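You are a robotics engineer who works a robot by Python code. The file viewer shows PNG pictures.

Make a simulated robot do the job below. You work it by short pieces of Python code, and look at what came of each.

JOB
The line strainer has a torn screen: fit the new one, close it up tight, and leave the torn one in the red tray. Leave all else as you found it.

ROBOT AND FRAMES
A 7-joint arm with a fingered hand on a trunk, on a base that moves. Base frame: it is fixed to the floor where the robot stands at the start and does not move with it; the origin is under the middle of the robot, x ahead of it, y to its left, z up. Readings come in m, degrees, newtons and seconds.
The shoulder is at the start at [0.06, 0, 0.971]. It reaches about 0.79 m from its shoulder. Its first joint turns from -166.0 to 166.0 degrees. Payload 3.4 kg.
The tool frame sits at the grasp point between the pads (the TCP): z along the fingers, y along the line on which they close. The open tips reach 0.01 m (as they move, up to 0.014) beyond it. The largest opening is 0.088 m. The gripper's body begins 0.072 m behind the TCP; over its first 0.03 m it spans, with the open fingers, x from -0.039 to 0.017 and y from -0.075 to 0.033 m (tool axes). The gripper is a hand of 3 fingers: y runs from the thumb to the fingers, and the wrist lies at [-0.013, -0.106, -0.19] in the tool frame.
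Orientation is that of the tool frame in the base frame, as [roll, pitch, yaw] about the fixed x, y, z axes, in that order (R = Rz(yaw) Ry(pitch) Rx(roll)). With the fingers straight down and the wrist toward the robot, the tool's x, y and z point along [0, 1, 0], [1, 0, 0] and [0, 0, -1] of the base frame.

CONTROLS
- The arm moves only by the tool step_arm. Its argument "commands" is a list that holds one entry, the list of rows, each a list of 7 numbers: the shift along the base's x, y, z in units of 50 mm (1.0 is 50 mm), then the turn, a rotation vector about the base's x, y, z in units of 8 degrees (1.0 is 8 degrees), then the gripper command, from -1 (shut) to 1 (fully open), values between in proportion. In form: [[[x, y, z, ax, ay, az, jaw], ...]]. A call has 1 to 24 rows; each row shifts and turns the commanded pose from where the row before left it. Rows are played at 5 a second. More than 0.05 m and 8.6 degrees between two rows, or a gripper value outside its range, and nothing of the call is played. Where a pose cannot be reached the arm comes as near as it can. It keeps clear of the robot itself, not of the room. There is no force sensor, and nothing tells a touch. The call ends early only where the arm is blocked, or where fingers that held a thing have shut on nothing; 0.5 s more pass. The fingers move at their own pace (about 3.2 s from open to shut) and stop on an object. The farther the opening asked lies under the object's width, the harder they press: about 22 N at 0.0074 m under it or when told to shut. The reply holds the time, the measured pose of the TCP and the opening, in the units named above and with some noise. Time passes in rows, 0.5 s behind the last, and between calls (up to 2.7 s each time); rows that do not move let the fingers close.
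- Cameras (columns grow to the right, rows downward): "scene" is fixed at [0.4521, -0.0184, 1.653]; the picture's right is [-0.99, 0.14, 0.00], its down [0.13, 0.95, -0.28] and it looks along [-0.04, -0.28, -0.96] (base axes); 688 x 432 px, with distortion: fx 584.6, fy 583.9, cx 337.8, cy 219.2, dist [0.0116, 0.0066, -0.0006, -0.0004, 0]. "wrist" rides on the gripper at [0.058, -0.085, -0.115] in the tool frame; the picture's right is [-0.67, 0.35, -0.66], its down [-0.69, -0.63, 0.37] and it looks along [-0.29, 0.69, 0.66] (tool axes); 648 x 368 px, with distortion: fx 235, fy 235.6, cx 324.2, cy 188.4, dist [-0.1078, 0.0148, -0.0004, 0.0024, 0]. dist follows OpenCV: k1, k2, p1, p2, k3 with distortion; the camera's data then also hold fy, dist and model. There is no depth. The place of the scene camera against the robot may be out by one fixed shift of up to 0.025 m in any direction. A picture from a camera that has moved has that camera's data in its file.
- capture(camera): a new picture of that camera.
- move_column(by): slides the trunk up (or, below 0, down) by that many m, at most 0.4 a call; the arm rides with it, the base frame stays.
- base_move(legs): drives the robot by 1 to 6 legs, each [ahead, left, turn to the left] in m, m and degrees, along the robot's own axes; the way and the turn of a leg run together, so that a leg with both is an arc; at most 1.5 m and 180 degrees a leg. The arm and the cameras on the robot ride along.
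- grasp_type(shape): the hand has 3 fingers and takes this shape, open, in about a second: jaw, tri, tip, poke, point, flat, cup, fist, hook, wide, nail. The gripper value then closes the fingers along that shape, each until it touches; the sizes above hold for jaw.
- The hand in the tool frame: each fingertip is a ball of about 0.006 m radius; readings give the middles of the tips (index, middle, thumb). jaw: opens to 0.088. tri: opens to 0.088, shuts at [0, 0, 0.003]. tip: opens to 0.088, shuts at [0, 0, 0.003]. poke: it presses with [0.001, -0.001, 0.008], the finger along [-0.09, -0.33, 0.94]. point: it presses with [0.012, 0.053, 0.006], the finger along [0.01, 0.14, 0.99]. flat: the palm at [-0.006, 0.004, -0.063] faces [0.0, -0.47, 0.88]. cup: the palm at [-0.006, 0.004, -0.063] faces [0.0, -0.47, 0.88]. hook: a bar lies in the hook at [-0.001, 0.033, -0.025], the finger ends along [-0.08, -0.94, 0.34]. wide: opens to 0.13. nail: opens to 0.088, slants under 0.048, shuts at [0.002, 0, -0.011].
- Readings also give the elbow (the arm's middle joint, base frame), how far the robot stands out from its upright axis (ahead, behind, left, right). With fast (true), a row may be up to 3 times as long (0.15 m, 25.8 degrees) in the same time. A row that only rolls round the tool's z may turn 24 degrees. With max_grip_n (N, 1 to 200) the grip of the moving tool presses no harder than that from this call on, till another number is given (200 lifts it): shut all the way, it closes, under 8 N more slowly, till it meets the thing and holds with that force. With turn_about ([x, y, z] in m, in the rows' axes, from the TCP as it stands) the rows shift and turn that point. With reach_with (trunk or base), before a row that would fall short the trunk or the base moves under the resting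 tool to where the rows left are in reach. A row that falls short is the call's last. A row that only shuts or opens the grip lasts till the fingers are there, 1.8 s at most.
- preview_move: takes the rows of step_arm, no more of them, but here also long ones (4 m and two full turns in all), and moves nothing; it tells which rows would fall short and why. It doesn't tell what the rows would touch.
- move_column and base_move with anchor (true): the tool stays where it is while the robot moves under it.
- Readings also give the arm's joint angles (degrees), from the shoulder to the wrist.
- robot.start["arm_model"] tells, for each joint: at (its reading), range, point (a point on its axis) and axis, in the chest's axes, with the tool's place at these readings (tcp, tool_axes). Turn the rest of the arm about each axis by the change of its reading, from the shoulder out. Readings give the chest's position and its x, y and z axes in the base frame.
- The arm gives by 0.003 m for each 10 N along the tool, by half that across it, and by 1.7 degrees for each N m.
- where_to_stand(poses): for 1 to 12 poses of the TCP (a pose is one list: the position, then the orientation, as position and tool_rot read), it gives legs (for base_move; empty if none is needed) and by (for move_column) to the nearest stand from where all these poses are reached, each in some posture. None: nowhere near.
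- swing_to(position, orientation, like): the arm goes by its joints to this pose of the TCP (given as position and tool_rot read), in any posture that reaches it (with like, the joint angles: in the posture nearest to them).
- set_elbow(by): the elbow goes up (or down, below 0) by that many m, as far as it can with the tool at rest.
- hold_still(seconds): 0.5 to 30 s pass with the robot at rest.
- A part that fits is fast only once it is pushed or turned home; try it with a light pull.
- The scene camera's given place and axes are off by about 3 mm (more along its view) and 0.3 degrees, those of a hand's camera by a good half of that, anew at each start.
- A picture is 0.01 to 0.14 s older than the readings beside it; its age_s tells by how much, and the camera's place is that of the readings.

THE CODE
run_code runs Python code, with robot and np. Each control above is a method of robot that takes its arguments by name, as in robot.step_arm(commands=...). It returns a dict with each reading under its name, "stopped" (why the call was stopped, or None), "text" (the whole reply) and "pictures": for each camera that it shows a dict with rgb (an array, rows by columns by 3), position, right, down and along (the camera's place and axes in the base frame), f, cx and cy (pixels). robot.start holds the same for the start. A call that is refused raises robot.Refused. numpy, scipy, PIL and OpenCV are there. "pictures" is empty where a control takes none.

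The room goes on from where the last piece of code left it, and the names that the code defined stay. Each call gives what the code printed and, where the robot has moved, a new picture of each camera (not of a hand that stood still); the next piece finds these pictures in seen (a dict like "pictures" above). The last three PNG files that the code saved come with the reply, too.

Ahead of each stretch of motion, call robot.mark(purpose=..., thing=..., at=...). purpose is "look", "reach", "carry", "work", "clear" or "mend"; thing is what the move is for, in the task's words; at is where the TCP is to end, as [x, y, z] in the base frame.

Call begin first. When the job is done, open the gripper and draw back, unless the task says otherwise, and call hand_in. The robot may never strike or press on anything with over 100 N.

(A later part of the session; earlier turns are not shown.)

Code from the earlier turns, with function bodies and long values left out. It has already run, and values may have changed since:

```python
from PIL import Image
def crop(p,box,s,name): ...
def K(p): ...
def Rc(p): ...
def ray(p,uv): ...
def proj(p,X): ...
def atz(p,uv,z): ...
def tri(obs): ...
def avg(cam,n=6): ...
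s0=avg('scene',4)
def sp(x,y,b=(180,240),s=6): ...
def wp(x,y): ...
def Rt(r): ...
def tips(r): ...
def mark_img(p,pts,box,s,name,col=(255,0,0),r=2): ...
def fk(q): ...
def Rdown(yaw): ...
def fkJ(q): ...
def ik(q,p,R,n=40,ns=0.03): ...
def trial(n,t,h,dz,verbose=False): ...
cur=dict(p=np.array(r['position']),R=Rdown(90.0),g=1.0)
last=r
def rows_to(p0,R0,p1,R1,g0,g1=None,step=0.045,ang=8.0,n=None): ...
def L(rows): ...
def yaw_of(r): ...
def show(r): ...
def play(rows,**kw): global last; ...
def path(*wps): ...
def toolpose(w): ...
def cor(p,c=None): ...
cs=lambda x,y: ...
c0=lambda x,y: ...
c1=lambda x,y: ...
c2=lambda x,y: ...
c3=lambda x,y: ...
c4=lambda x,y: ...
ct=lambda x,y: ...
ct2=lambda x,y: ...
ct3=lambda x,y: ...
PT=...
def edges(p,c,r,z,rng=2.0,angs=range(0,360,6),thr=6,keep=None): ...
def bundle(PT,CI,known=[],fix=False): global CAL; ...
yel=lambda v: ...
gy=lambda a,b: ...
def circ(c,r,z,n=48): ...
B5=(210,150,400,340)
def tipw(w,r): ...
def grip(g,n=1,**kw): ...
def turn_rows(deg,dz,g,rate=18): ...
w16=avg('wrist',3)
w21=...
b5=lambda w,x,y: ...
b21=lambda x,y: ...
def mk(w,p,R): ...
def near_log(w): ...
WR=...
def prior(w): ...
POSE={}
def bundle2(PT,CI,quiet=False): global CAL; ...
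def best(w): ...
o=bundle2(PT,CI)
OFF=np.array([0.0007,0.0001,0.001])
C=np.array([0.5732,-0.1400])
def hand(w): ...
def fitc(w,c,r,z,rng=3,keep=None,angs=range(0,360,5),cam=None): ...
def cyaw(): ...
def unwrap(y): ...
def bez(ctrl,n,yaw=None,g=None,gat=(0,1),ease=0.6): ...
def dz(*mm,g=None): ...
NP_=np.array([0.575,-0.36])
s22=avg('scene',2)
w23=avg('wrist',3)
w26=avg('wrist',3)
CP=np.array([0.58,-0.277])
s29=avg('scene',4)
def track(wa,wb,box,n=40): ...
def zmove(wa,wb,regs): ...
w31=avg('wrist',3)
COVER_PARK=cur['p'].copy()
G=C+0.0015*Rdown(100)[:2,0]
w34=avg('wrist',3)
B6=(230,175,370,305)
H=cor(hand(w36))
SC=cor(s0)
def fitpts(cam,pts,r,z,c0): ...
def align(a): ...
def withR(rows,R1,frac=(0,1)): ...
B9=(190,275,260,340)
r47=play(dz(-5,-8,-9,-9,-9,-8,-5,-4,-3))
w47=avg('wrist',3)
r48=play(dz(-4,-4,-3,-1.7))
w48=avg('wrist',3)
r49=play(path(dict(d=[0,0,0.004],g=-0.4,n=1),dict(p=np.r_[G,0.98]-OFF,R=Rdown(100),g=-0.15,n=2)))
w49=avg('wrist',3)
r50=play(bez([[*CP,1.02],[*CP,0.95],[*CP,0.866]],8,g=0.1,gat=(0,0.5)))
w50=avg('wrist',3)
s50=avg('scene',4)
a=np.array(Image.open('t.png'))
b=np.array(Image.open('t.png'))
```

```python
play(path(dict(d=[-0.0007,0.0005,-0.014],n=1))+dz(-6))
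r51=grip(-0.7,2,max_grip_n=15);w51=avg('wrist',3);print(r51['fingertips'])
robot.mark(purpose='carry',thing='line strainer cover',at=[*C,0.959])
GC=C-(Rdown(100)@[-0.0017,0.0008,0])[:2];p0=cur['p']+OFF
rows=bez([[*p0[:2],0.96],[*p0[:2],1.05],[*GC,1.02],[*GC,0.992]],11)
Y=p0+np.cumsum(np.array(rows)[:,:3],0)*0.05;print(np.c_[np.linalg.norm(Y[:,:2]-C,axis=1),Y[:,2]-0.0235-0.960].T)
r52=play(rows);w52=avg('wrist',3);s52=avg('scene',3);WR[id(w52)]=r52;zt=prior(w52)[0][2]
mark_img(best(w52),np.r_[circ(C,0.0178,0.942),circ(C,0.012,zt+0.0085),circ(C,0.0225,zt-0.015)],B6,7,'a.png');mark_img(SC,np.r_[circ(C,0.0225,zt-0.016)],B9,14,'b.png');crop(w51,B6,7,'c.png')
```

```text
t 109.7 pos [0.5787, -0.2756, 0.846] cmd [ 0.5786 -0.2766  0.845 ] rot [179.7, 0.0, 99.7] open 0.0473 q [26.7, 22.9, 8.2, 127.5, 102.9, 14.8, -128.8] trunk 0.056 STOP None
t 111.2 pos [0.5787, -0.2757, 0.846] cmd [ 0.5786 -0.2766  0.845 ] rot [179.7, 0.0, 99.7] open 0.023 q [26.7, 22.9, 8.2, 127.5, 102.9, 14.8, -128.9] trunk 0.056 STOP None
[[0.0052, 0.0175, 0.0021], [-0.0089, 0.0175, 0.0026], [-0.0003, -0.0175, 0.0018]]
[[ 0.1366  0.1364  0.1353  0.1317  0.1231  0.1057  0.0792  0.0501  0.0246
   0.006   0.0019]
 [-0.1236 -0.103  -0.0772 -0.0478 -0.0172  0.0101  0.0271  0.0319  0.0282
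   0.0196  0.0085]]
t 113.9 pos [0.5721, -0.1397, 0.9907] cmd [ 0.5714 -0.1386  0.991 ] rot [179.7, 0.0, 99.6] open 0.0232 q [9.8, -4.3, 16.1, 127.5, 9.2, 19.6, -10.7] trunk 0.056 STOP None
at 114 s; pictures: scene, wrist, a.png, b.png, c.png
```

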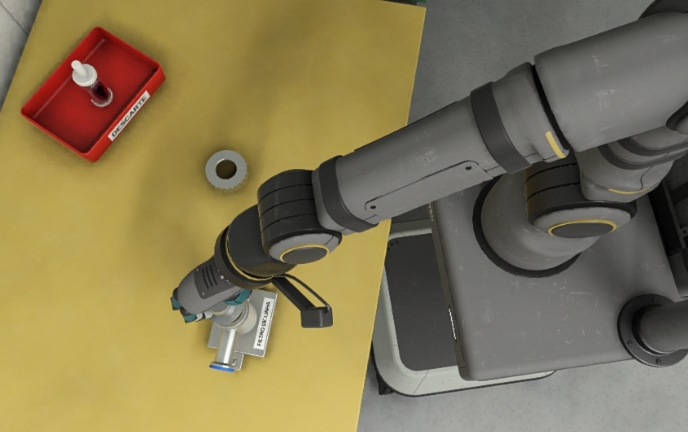

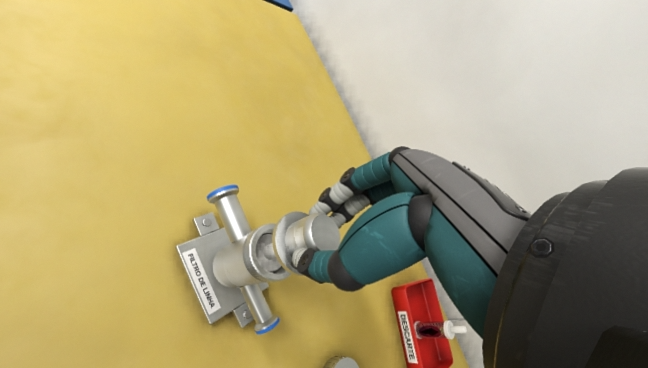

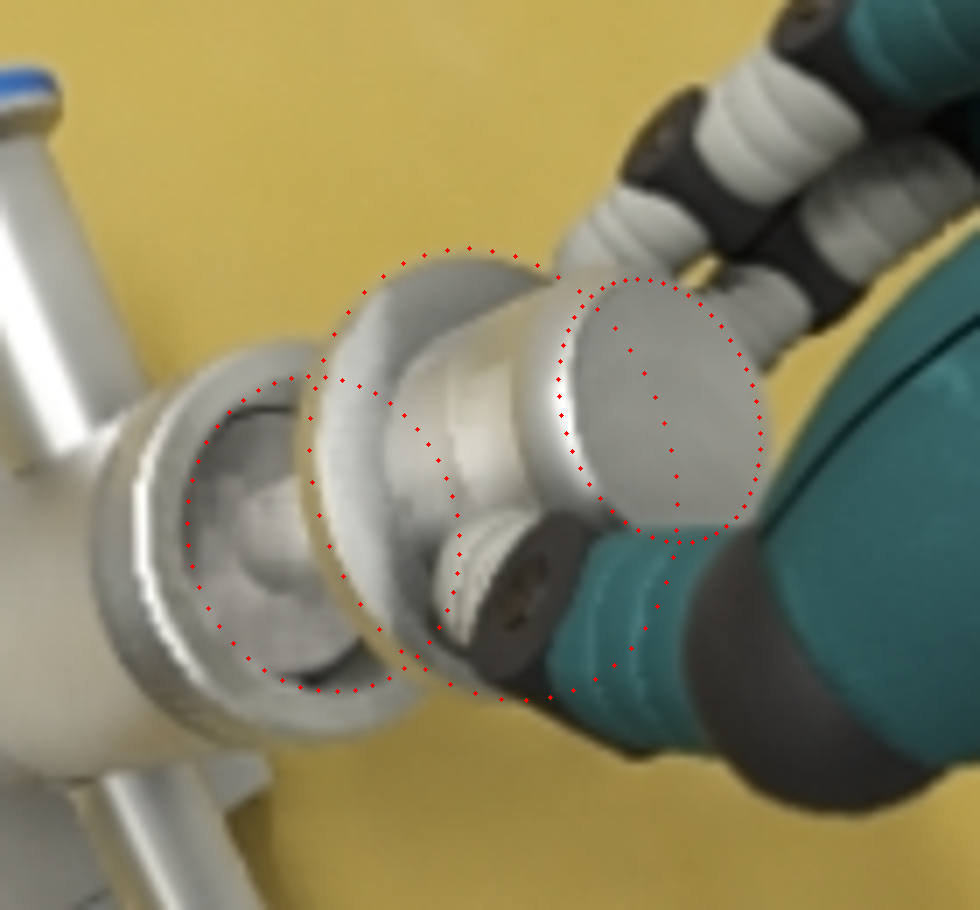

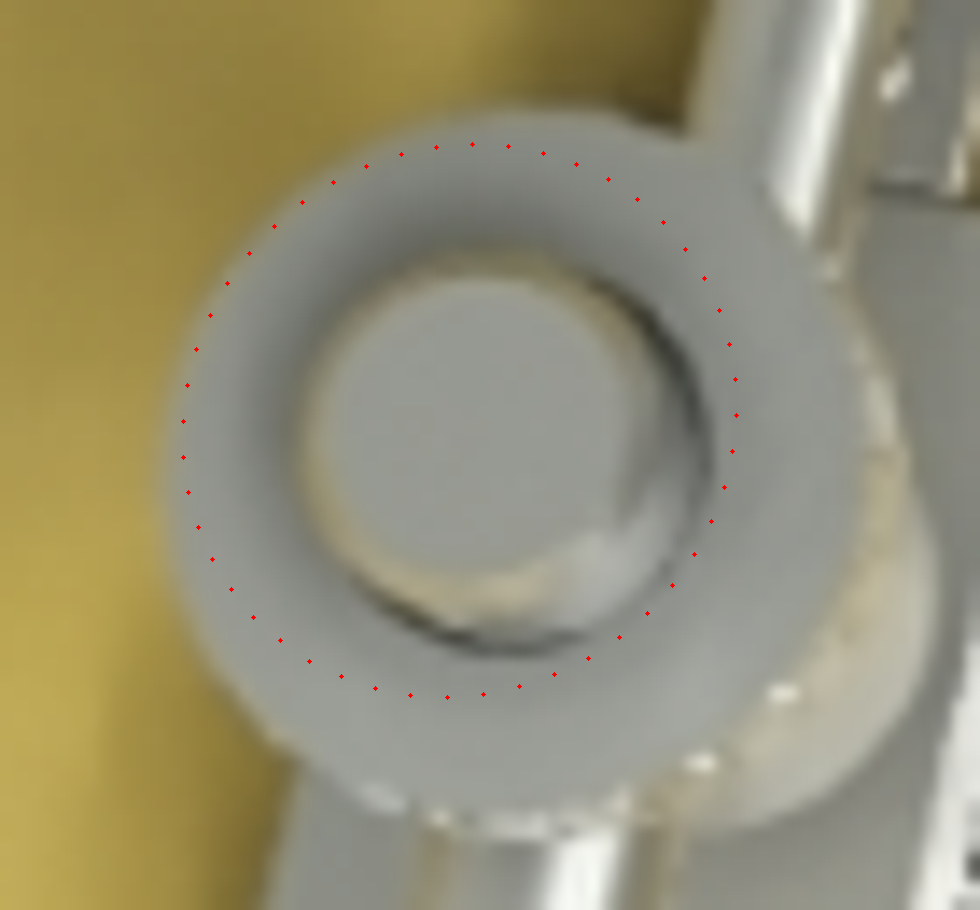

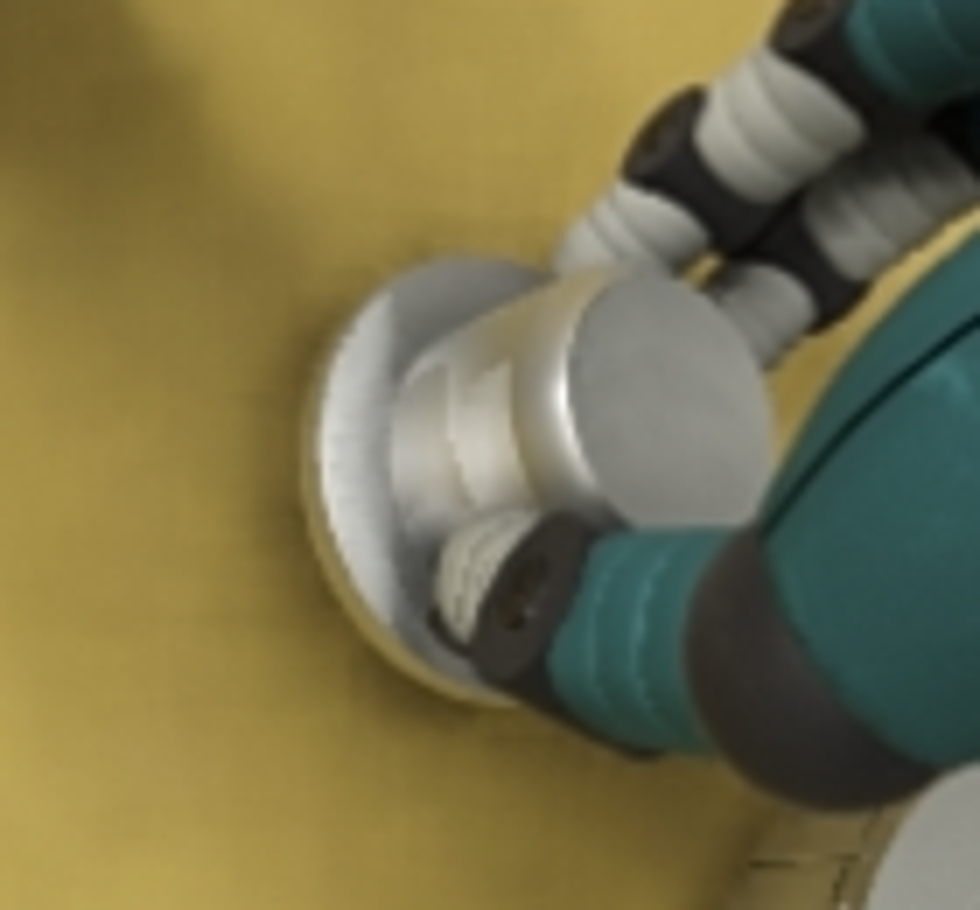

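```python
r53=play(dz(-6,-8,-6,-4));w53=avg('wrist',3);s53=avg('scene',3);WR[id(w53)]=r53;zt=prior(w53)[0][2];print(prior(w53)[0])
mark_img(best(w53),np.r_[circ(C,0.024,0.941),circ(C,0.012,zt+0.0085),circ(C,0.022,zt-0.015)],B6,7,'a.png');mark_img(best(s53),np.r_[circ(C,0.022,zt-0.015)],B9,14,'b.png')
z6=prior(w26)[0][2];mark_img(best(w26),np.r_[circ(C,0.024,0.941),circ(C,0.012,0.9683),circ(C,0.022,0.9448)],B6,7,'c.png')
```

```text
t 115.2 pos [0.5725, -0.1385, 0.9677] cmd [ 0.5714 -0.1386  0.967 ] rot [179.8, 0.0, 99.7] open 0.0232 q [9.6, -1.3, 16.3, 129.4, 8.7, 14.8, -10.6] trunk 0.056 STOP None
[ 0.5717 -0.1389  0.9677]
at 115 s; pictures: scene, wrist, a.png, b.png, c.png
```

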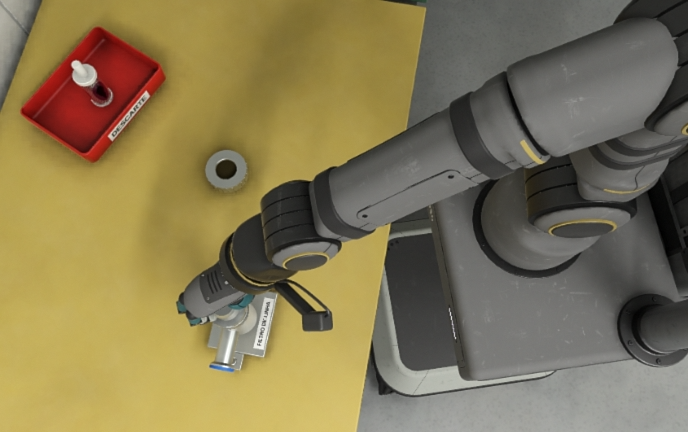

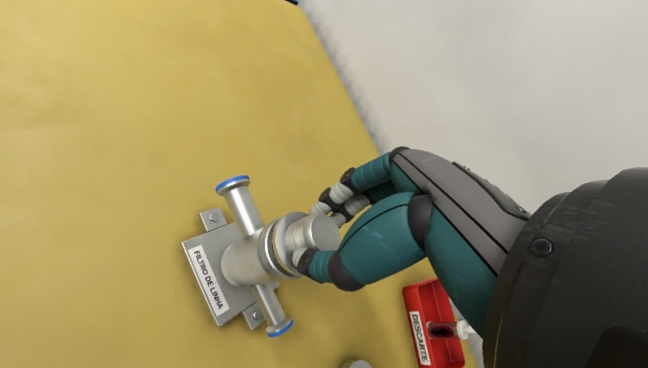

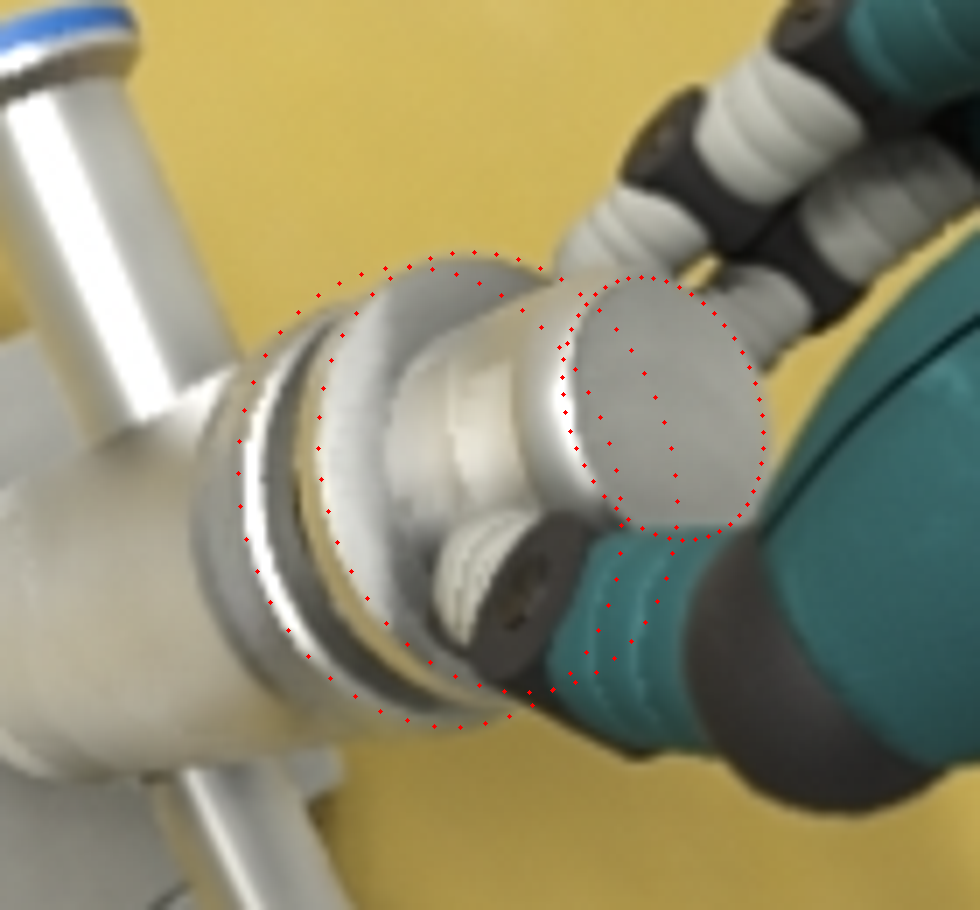

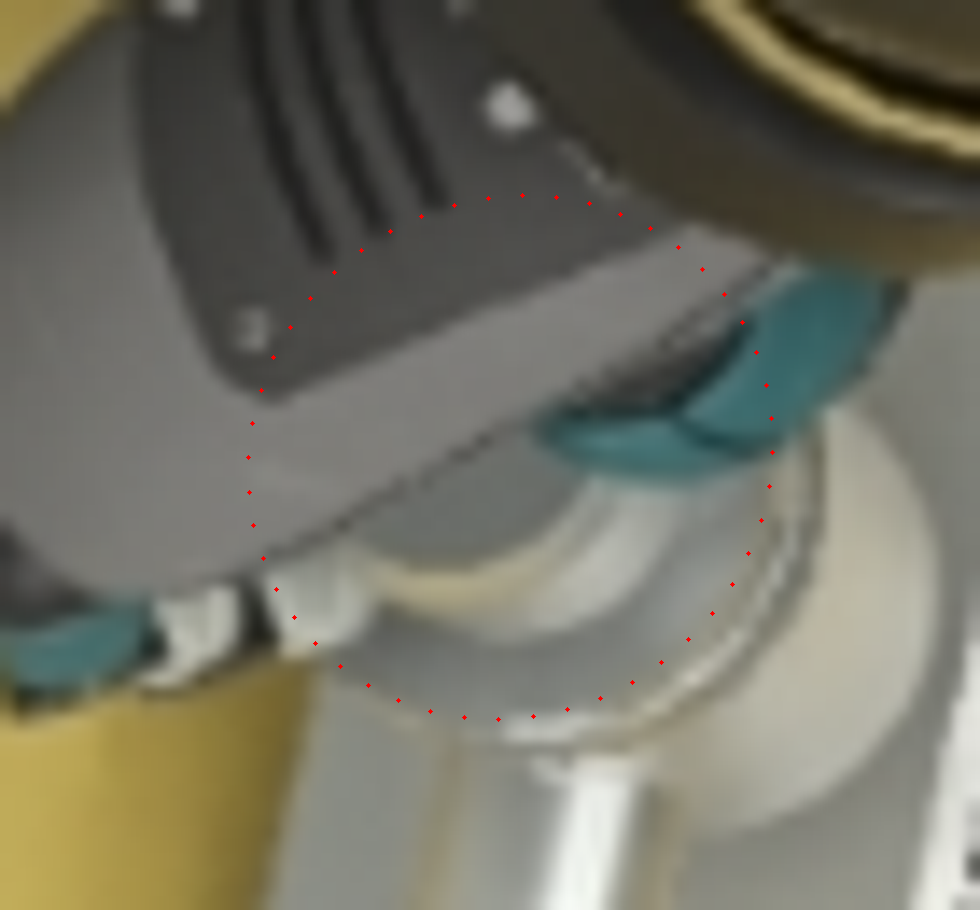

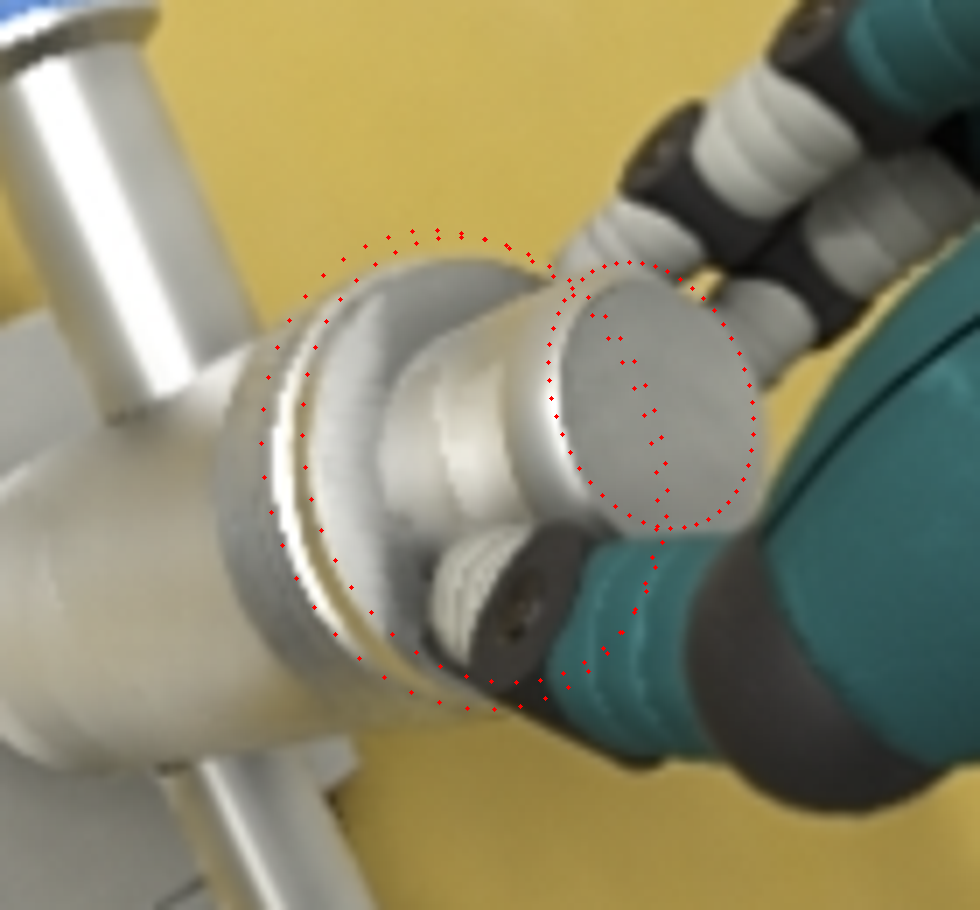

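```python
robot.mark(purpose='work',thing='line strainer cover',at=[*GC,0.959])
r54=play(path(dict(d=[0.0004,-0.0002,-0.002],n=1))+dz(-2,-2,-2,-2.3));w54=avg('wrist',3);s54=avg('scene',3);WR[id(w54)]=r54;print(prior(w54)[0],zmove(w53,w54,[((185,245,225,320),0.828)]))
crop(w54,B6,7,'a.png');crop(w26,B6,7,'b.png')
```

```text
t 116.4 pos [0.5729, -0.1387, 0.9599] cmd [ 0.5718 -0.1388  0.9567] rot [179.7, 0.0, 99.6] open 0.023 q [9.5, -0.1, 16.4, 130.0, 8.0, 12.9, -10.1] trunk 0.056 STOP None
[ 0.5725 -0.1387  0.9592] [np.float64(-8.96)]
at 116 s; pictures: scene, wrist, a.png, b.png
```

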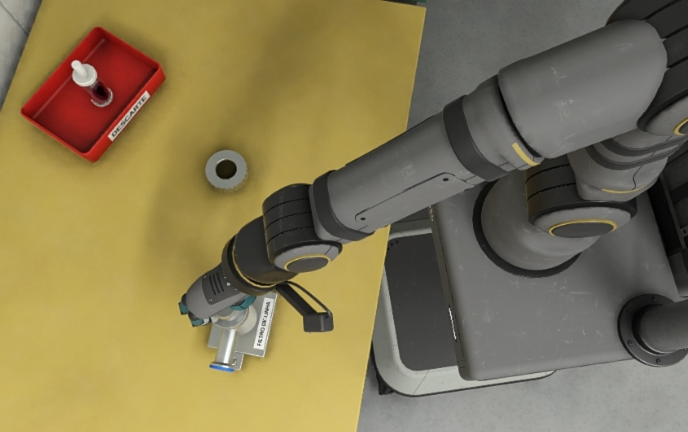

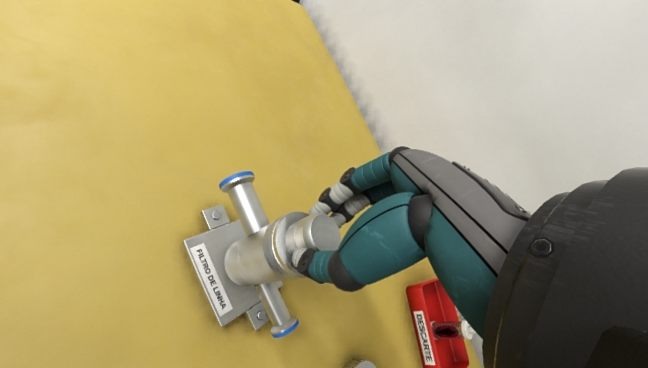

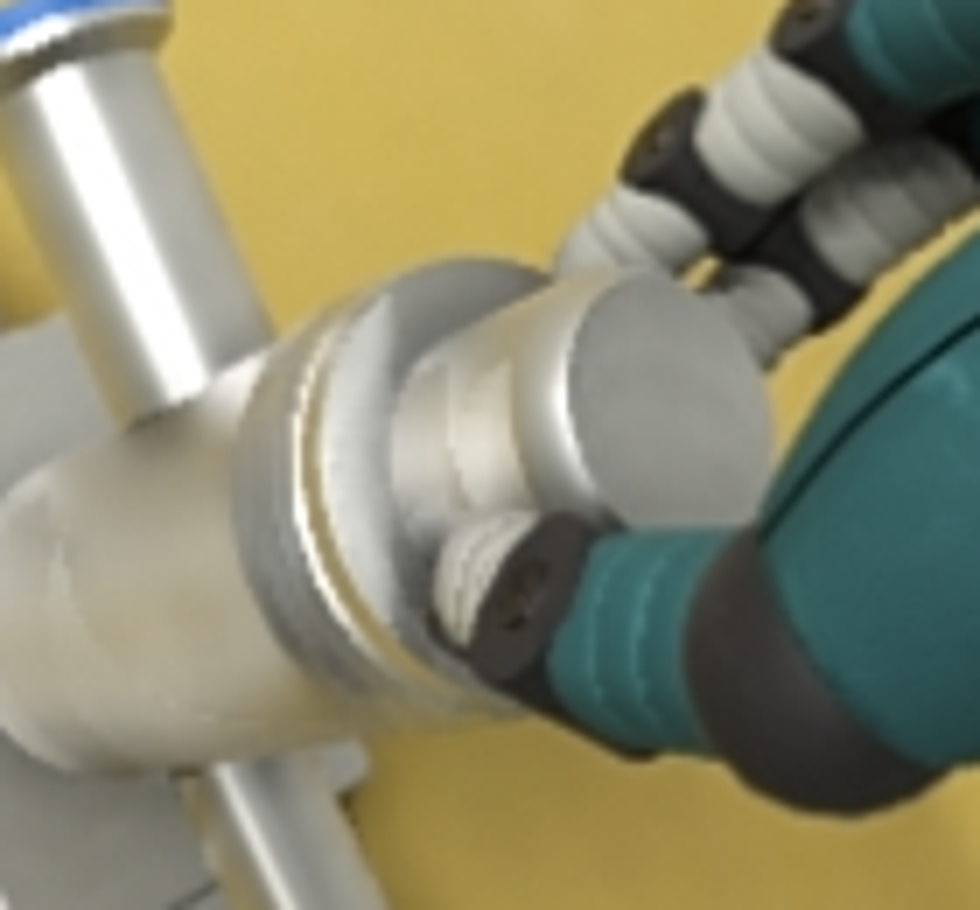

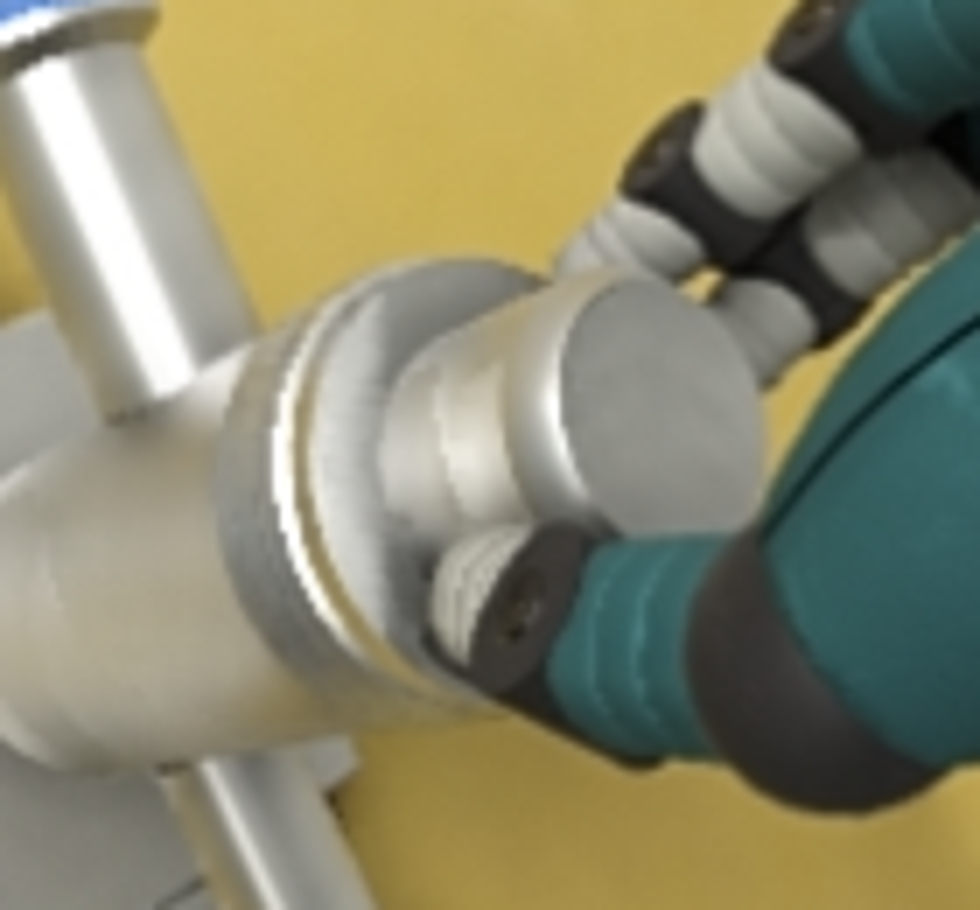

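```python
def fitz(p,cam,c,r,z,keep=gy):
    for g in(3,1.5):
        E=edges(p,c,r,z,g,keep=keep);x,sd=fitpts(cam,[u for _,u in E],None,z,c);c=x[:2]
    return x,sd,len(E)
x=fitz(s54,best(s54),NP_,0.030,0.8425);print(x);NUT=x[0][:2]
print(fitz(hand(w23),cor(hand(w23)),[-0.001,0],0.030,-0.0097), fitz(hand(w21),cor(hand(w21)),[-0.001,0],0.030,-0.0097))
rows=path(dict(d=[0,0,0.03],n=1),dict(p=[*NUT,0.86],yaw=160,n=2),dict(d=[0,0,-0.026],n=1),dict(d=[0,0,0.1],n=1),dict(p=[*C,1.0],yaw=230,n=2),dict(d=[0,0,-0.05],n=1))+[[0,0,0,0,0,-35/8,0]]*8
print(robot.preview_move(commands=L(rows))['text'])
```

```text
(array([ 0.5751, -0.3591,  0.0301]), np.float64(0.00036), 60)
(array([ 0.0014, -0.0006,  0.0294]), np.float64(0.00039), 27) (array([0.0007, 0.0009, 0.0294]), np.float64(0.00027), 21)
every row is in reach
fingertips at the last pose, as now bent (base frame): [[0.565, -0.154, 0.948], [0.555, -0.144, 0.948], [0.588, -0.128, 0.949]]
at 116 s; pictures: scene, wrist
```

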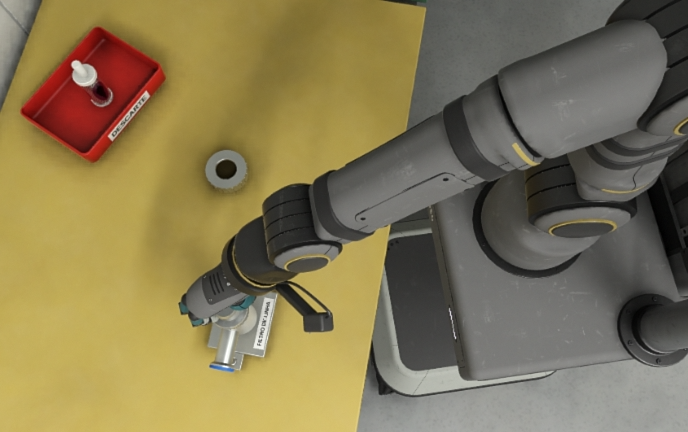

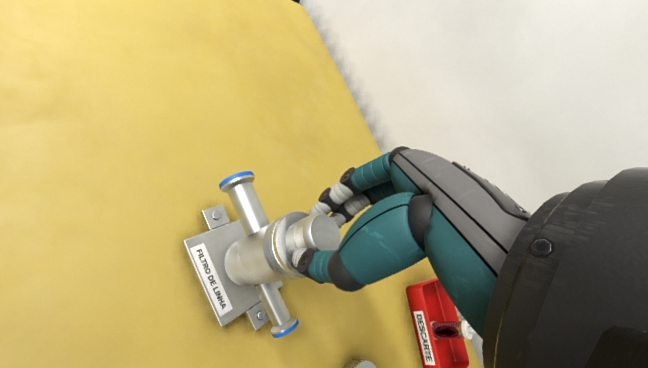

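```python
robot.mark(purpose='clear',thing='line strainer cover',at=[*GC,0.985])
play([[0,0,0.0013/0.05,0,0,0,-0.5],[0,0,0,0,0,0,0.1]])
assert last['opening']>0.04
NUT=np.array([0.5747,-0.3590])
robot.mark(purpose='reach',thing='line strainer ring nut',at=[*NUT,0.8345])
r0=dz(10,18);sv=cur['p'].copy();cur['p']=sv+[0,0,0.028]
rows=bez([[*(0.7*GC+0.3*NUT),1.02],[*NUT,1.0],[*NUT,0.86]],10,yaw=160,g=0.8,gat=(0,0.7));cur['p']=sv
r55=play(r0+rows);w55=avg('wrist',3);s55=avg('scene',3);WR[id(w55)]=r55;zt=prior(w55)[0][2];print(r55['elbow'])
x=fitz(hand(w55),cor(hand(w55)),[0,0],0.030,zt-0.8425);print(x)
mark_img(cor(hand(w55)),circ([0,0],0.03,zt-0.8425),B5,5,'a.png')
crop(s55,(200,280,260,340),10,'t.png');a=np.array(Image.open('t.png'));crop(s22,(200,280,260,340),10,'t.png');b=np.array(Image.open('t.png'));Image.fromarray(np.hstack([a,b])).save('t.png')
```

```text
t 118.2 pos [0.5728, -0.1388, 0.9595] cmd [ 0.5718 -0.1388  0.958 ] rot [179.7, 0.0, 99.7] open 0.0502 q [9.5, -0.1, 16.3, 130.0, 8.2, 13.0, -10.3] trunk 0.056 STOP None
t 121.1 pos [0.5747, -0.3593, 0.8599] cmd [ 0.574  -0.3591  0.859 ] rot [-180.0, -0.1, 160.0] open 0.0796 q [30.9, 42.4, -5.0, 89.4, 43.0, 67.0, -129.1] trunk 0.056 STOP None
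[0.3505, -0.3096, 1.2285]
(array([ 0.0003, -0.0002,  0.0298]), np.float64(0.00038), 41)
at 121 s; pictures: scene, wrist, a.png, t.png
```

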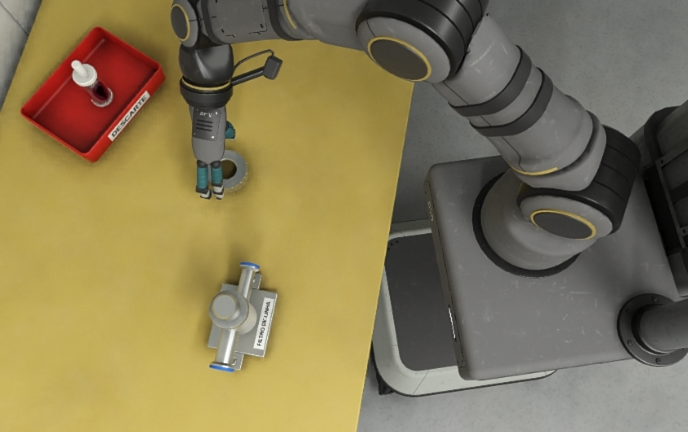

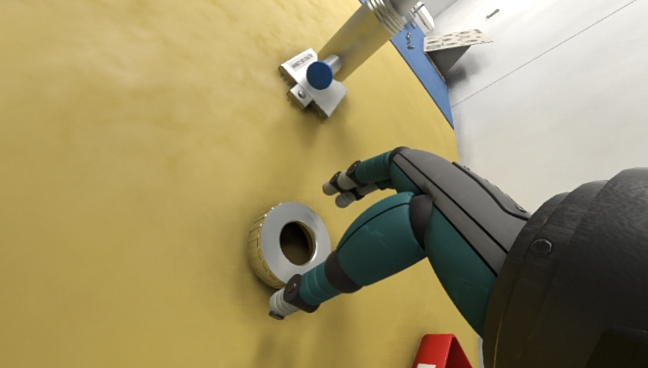

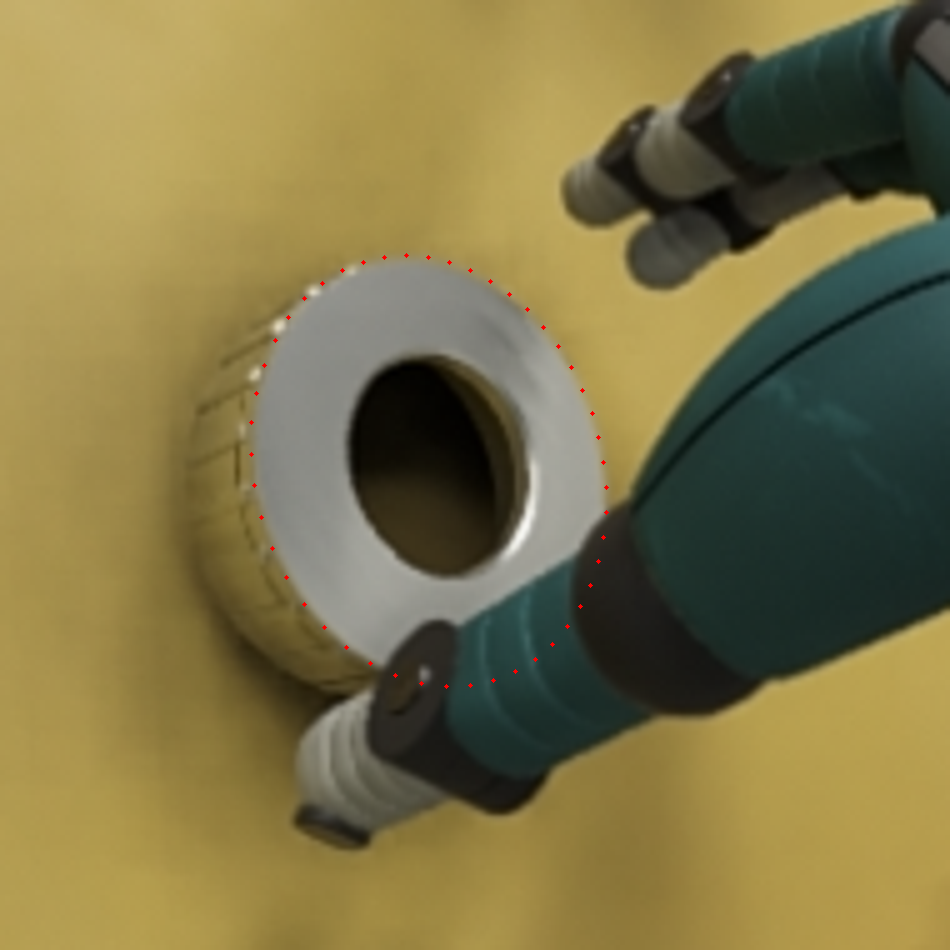

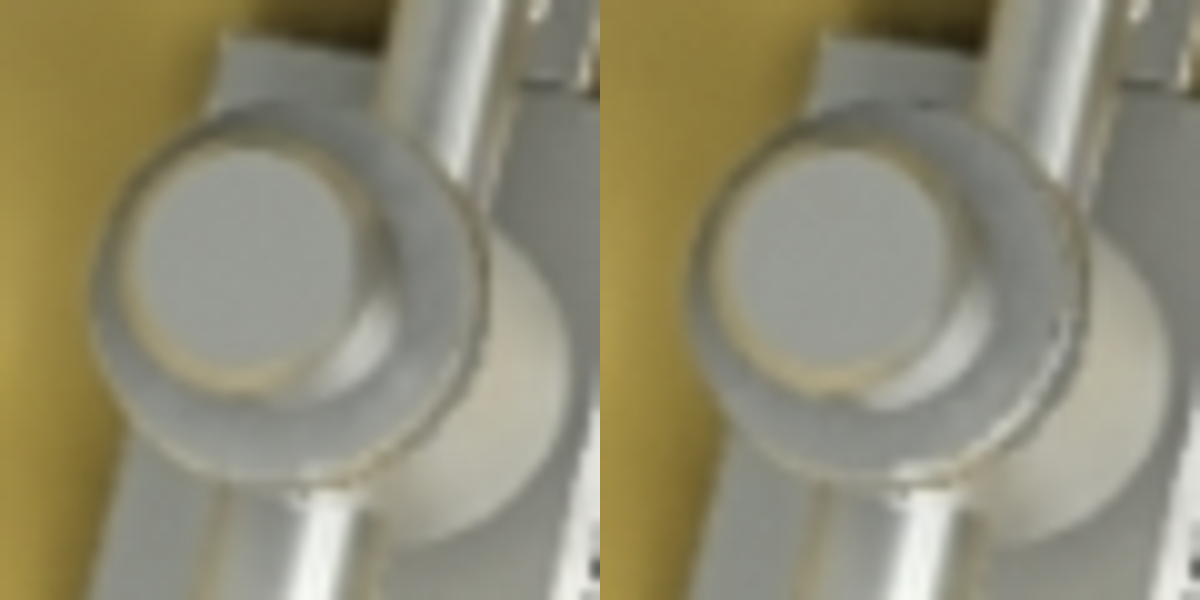

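```python
play(path(dict(d=[-0.0005,0,-0.013],n=1))+dz(-9,-3.5))
r56=grip(0.0,2,max_grip_n=200);w56=avg('wrist',3);print(r56['fingertips'])
robot.mark(purpose='carry',thing='line strainer ring nut',at=[*C,0.951])
p0=cur['p']+OFF
r0=dz(6);sv=cur['p'].copy();cur['p']=sv+[0,0,0.006]
rows=r0+bez([[*p0[:2],1.02],[*(0.3*p0[:2]+0.7*C),1.03],[*C,0.988]],12,yaw=230);cur['p']=sv
Y=p0+np.cumsum(np.array(rows)[:,:3],0)*0.05;print(np.c_[np.linalg.norm(Y[:,:2]-C,axis=1),Y[:,2]-0.012-0.9683].T)
pv=robot.preview_move(commands=L(rows))['text'];print(pv);assert pv.startswith('every')
r57=play(rows);w57=avg('wrist',3);s57=avg('scene',3);WR[id(w57)]=r57;zt=prior(w57)[0][2];print(prior(w57)[0])
mark_img(best(w57),np.r_[circ(C,0.022,0.9448),circ(C,0.0295,zt+0.008),circ(C,0.0155,zt+0.008),circ(C,0.030,zt-0.012)],B6,7,'a.png');crop(w56,B6,7,'b.png');crop(s57,B9,10,'c.png')
```

```text
t 122.1 pos [0.5757, -0.3593, 0.8342] cmd [ 0.5735 -0.3591  0.8335] rot [-180.0, -0.1, 159.9] open 0.0796 q [31.4, 45.6, -4.3, 89.2, 43.8, 64.5, -131.0] trunk 0.056 STOP None
t 123.2 pos [0.5753, -0.3594, 0.8338] cmd [ 0.5735 -0.3591  0.8335] rot [-180.0, -0.1, 159.9] open 0.0524 q [31.4, 45.6, -4.3, 89.2, 43.8, 64.4, -131.0] trunk 0.056 STOP None
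[[0.0046, 0.0322, 0.0045], [-0.0098, 0.0322, 0.0028], [0.0004, -0.0317, 0.0029]]
[[ 0.219   0.2186  0.2167  0.2114  0.2006  0.1824  0.1562  0.1246  0.0913
   0.06    0.0334  0.013   0.    ]
 [-0.1398 -0.125  -0.1033 -0.0767 -0.0473 -0.0187  0.005   0.0206  0.0276
   0.0274  0.0223  0.0148  0.0077]]
every row is in reach
fingertips at the last pose, as now bent (base frame): [[0.546, -0.123, 0.984], [0.556, -0.112, 0.985], [0.598, -0.161, 0.985]]
t 126.3 pos [0.5735, -0.1392, 0.9874] cmd [ 0.5725 -0.1401  0.987 ] rot [-180.0, 0.0, -130.3] open 0.0502 q [7.3, 36.7, 11.9, 73.7, 17.9, 97.7, -137.7] trunk 0.056 STOP None
[ 0.5734 -0.1392  0.9867]
at 126 s; pictures: scene, wrist, a.png, b.png, c.png
```

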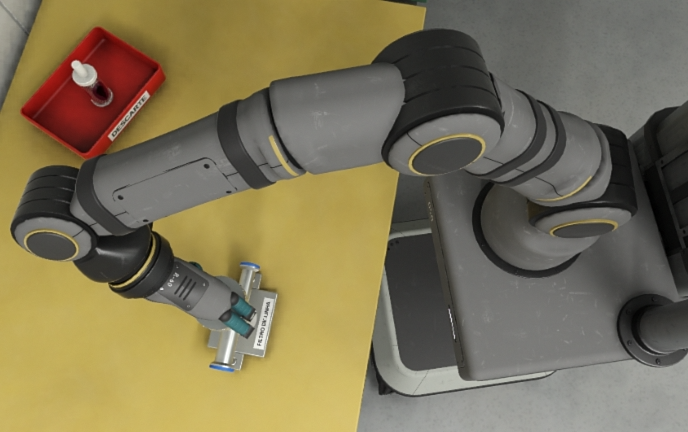

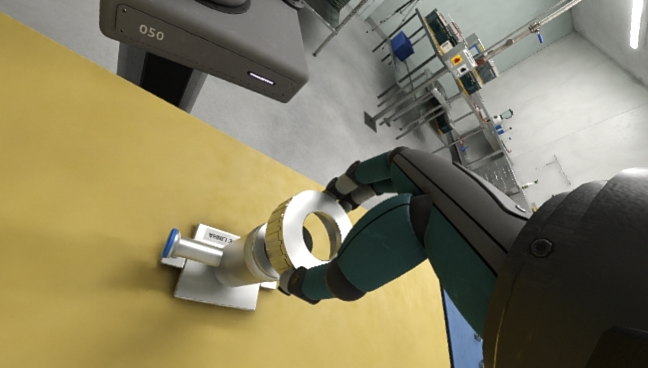

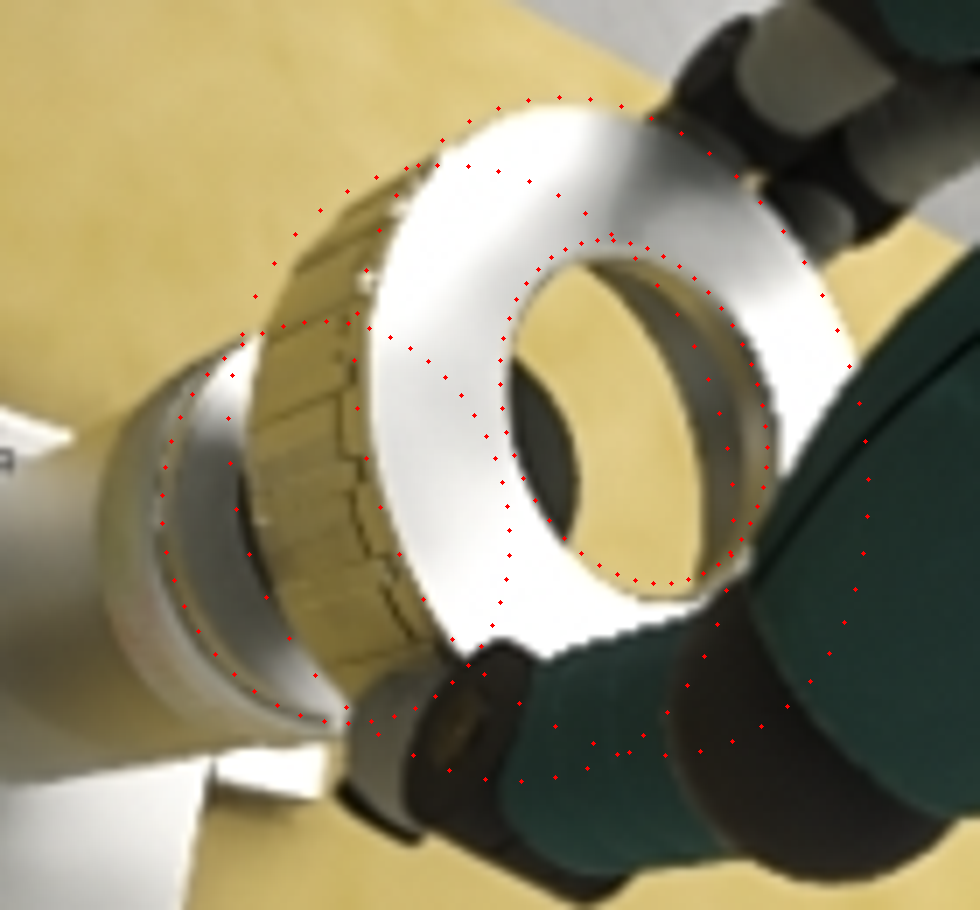

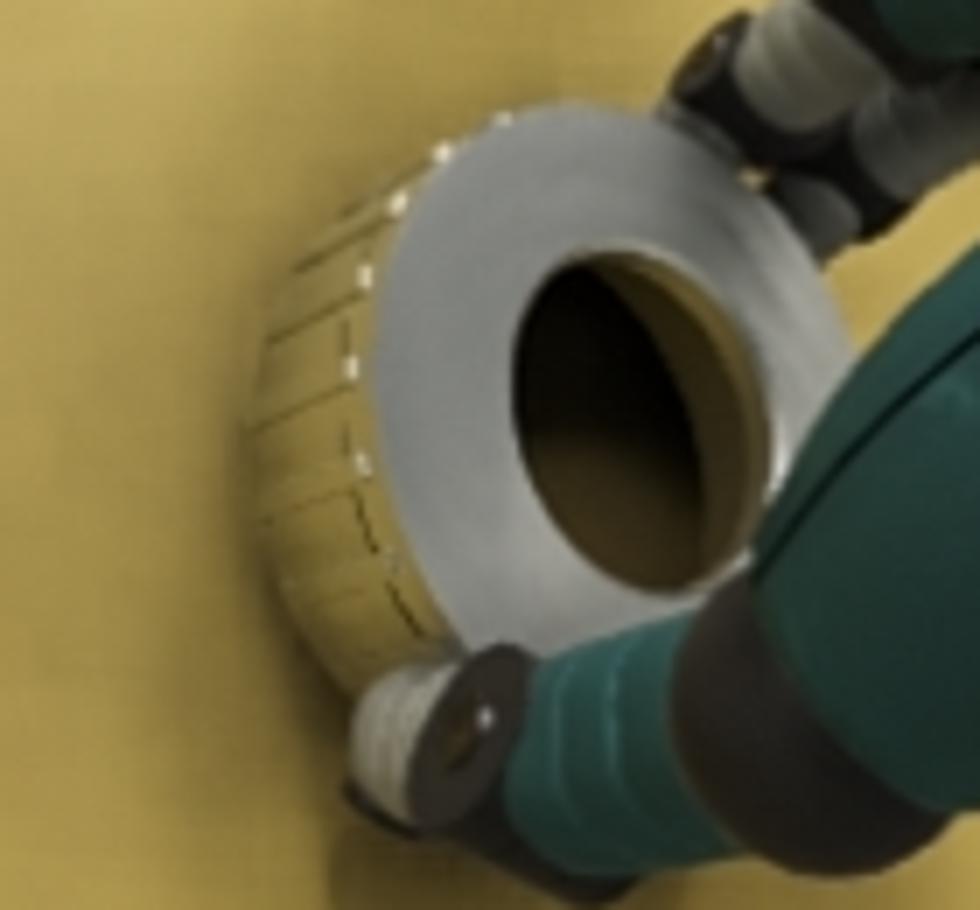

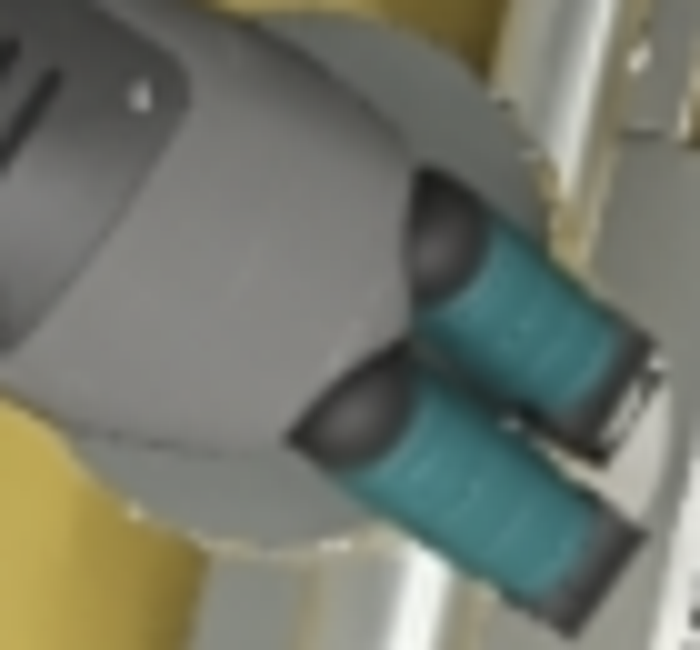

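```python
W=best(w57)
print('scene nut',fitz(s57,best(s57),C,0.03,zt+0.008),'start',fitz(s0,best(s0),C,0.03,0.9495))
hole=[sp(*u,B6,7) for u in[(560,268),(525,310),(511,380),(520,460),(565,540),(620,588),(680,600)]]
print('hole',fitpts(W,hole,None,zt+0.0075,C),fitpts(W,hole,0.0157,zt+0.0075,C))
print('nut top in hand',fitz(hand(w56),cor(hand(w56)),[0,0],0.03,-0.008))
PT['PB']+=[(w57,(199.5,223.5))][:0]
mark_img(W,np.array([o[k] for k in('PB','PC','PD','PA')]),(160,210,290,320),8,'a.png',r=3)
mark_img(best(w16),np.array([o[k] for k in('PB','PC','PD','PA')]),(160,200,290,320),8,'b.png',r=3)
h16=[sp(*u,B5,6) for u in[(620,355),(575,395),(556,470),(570,550),(620,622),(690,652),(730,648)]]
z16=POSE[id(w16)][0][2];print('hole16',fitpts(best(w16),h16,None,0.9495+0.0072,C),POSE[id(w16)][0])
```

```text
scene nut (array([ 0.5743, -0.14  ,  0.0301]), np.float64(0.00042), 17) start (array([ 0.5732, -0.14  ,  0.03  ]), np.float64(0.00016), 29)
hole (array([ 0.5742, -0.1382,  0.016 ]), np.float64(9e-05)) (array([ 0.5743, -0.1386]), np.float64(0.00014))
nut top in hand (array([-0.0008,  0.0001,  0.03  ]), np.float64(0.00034), 18)
hole16 (array([ 0.573 , -0.1381,  0.0163]), np.float64(0.00011)) [ 0.5737 -0.1404  0.9506]
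at 126 s; pictures: a.png, b.png
```

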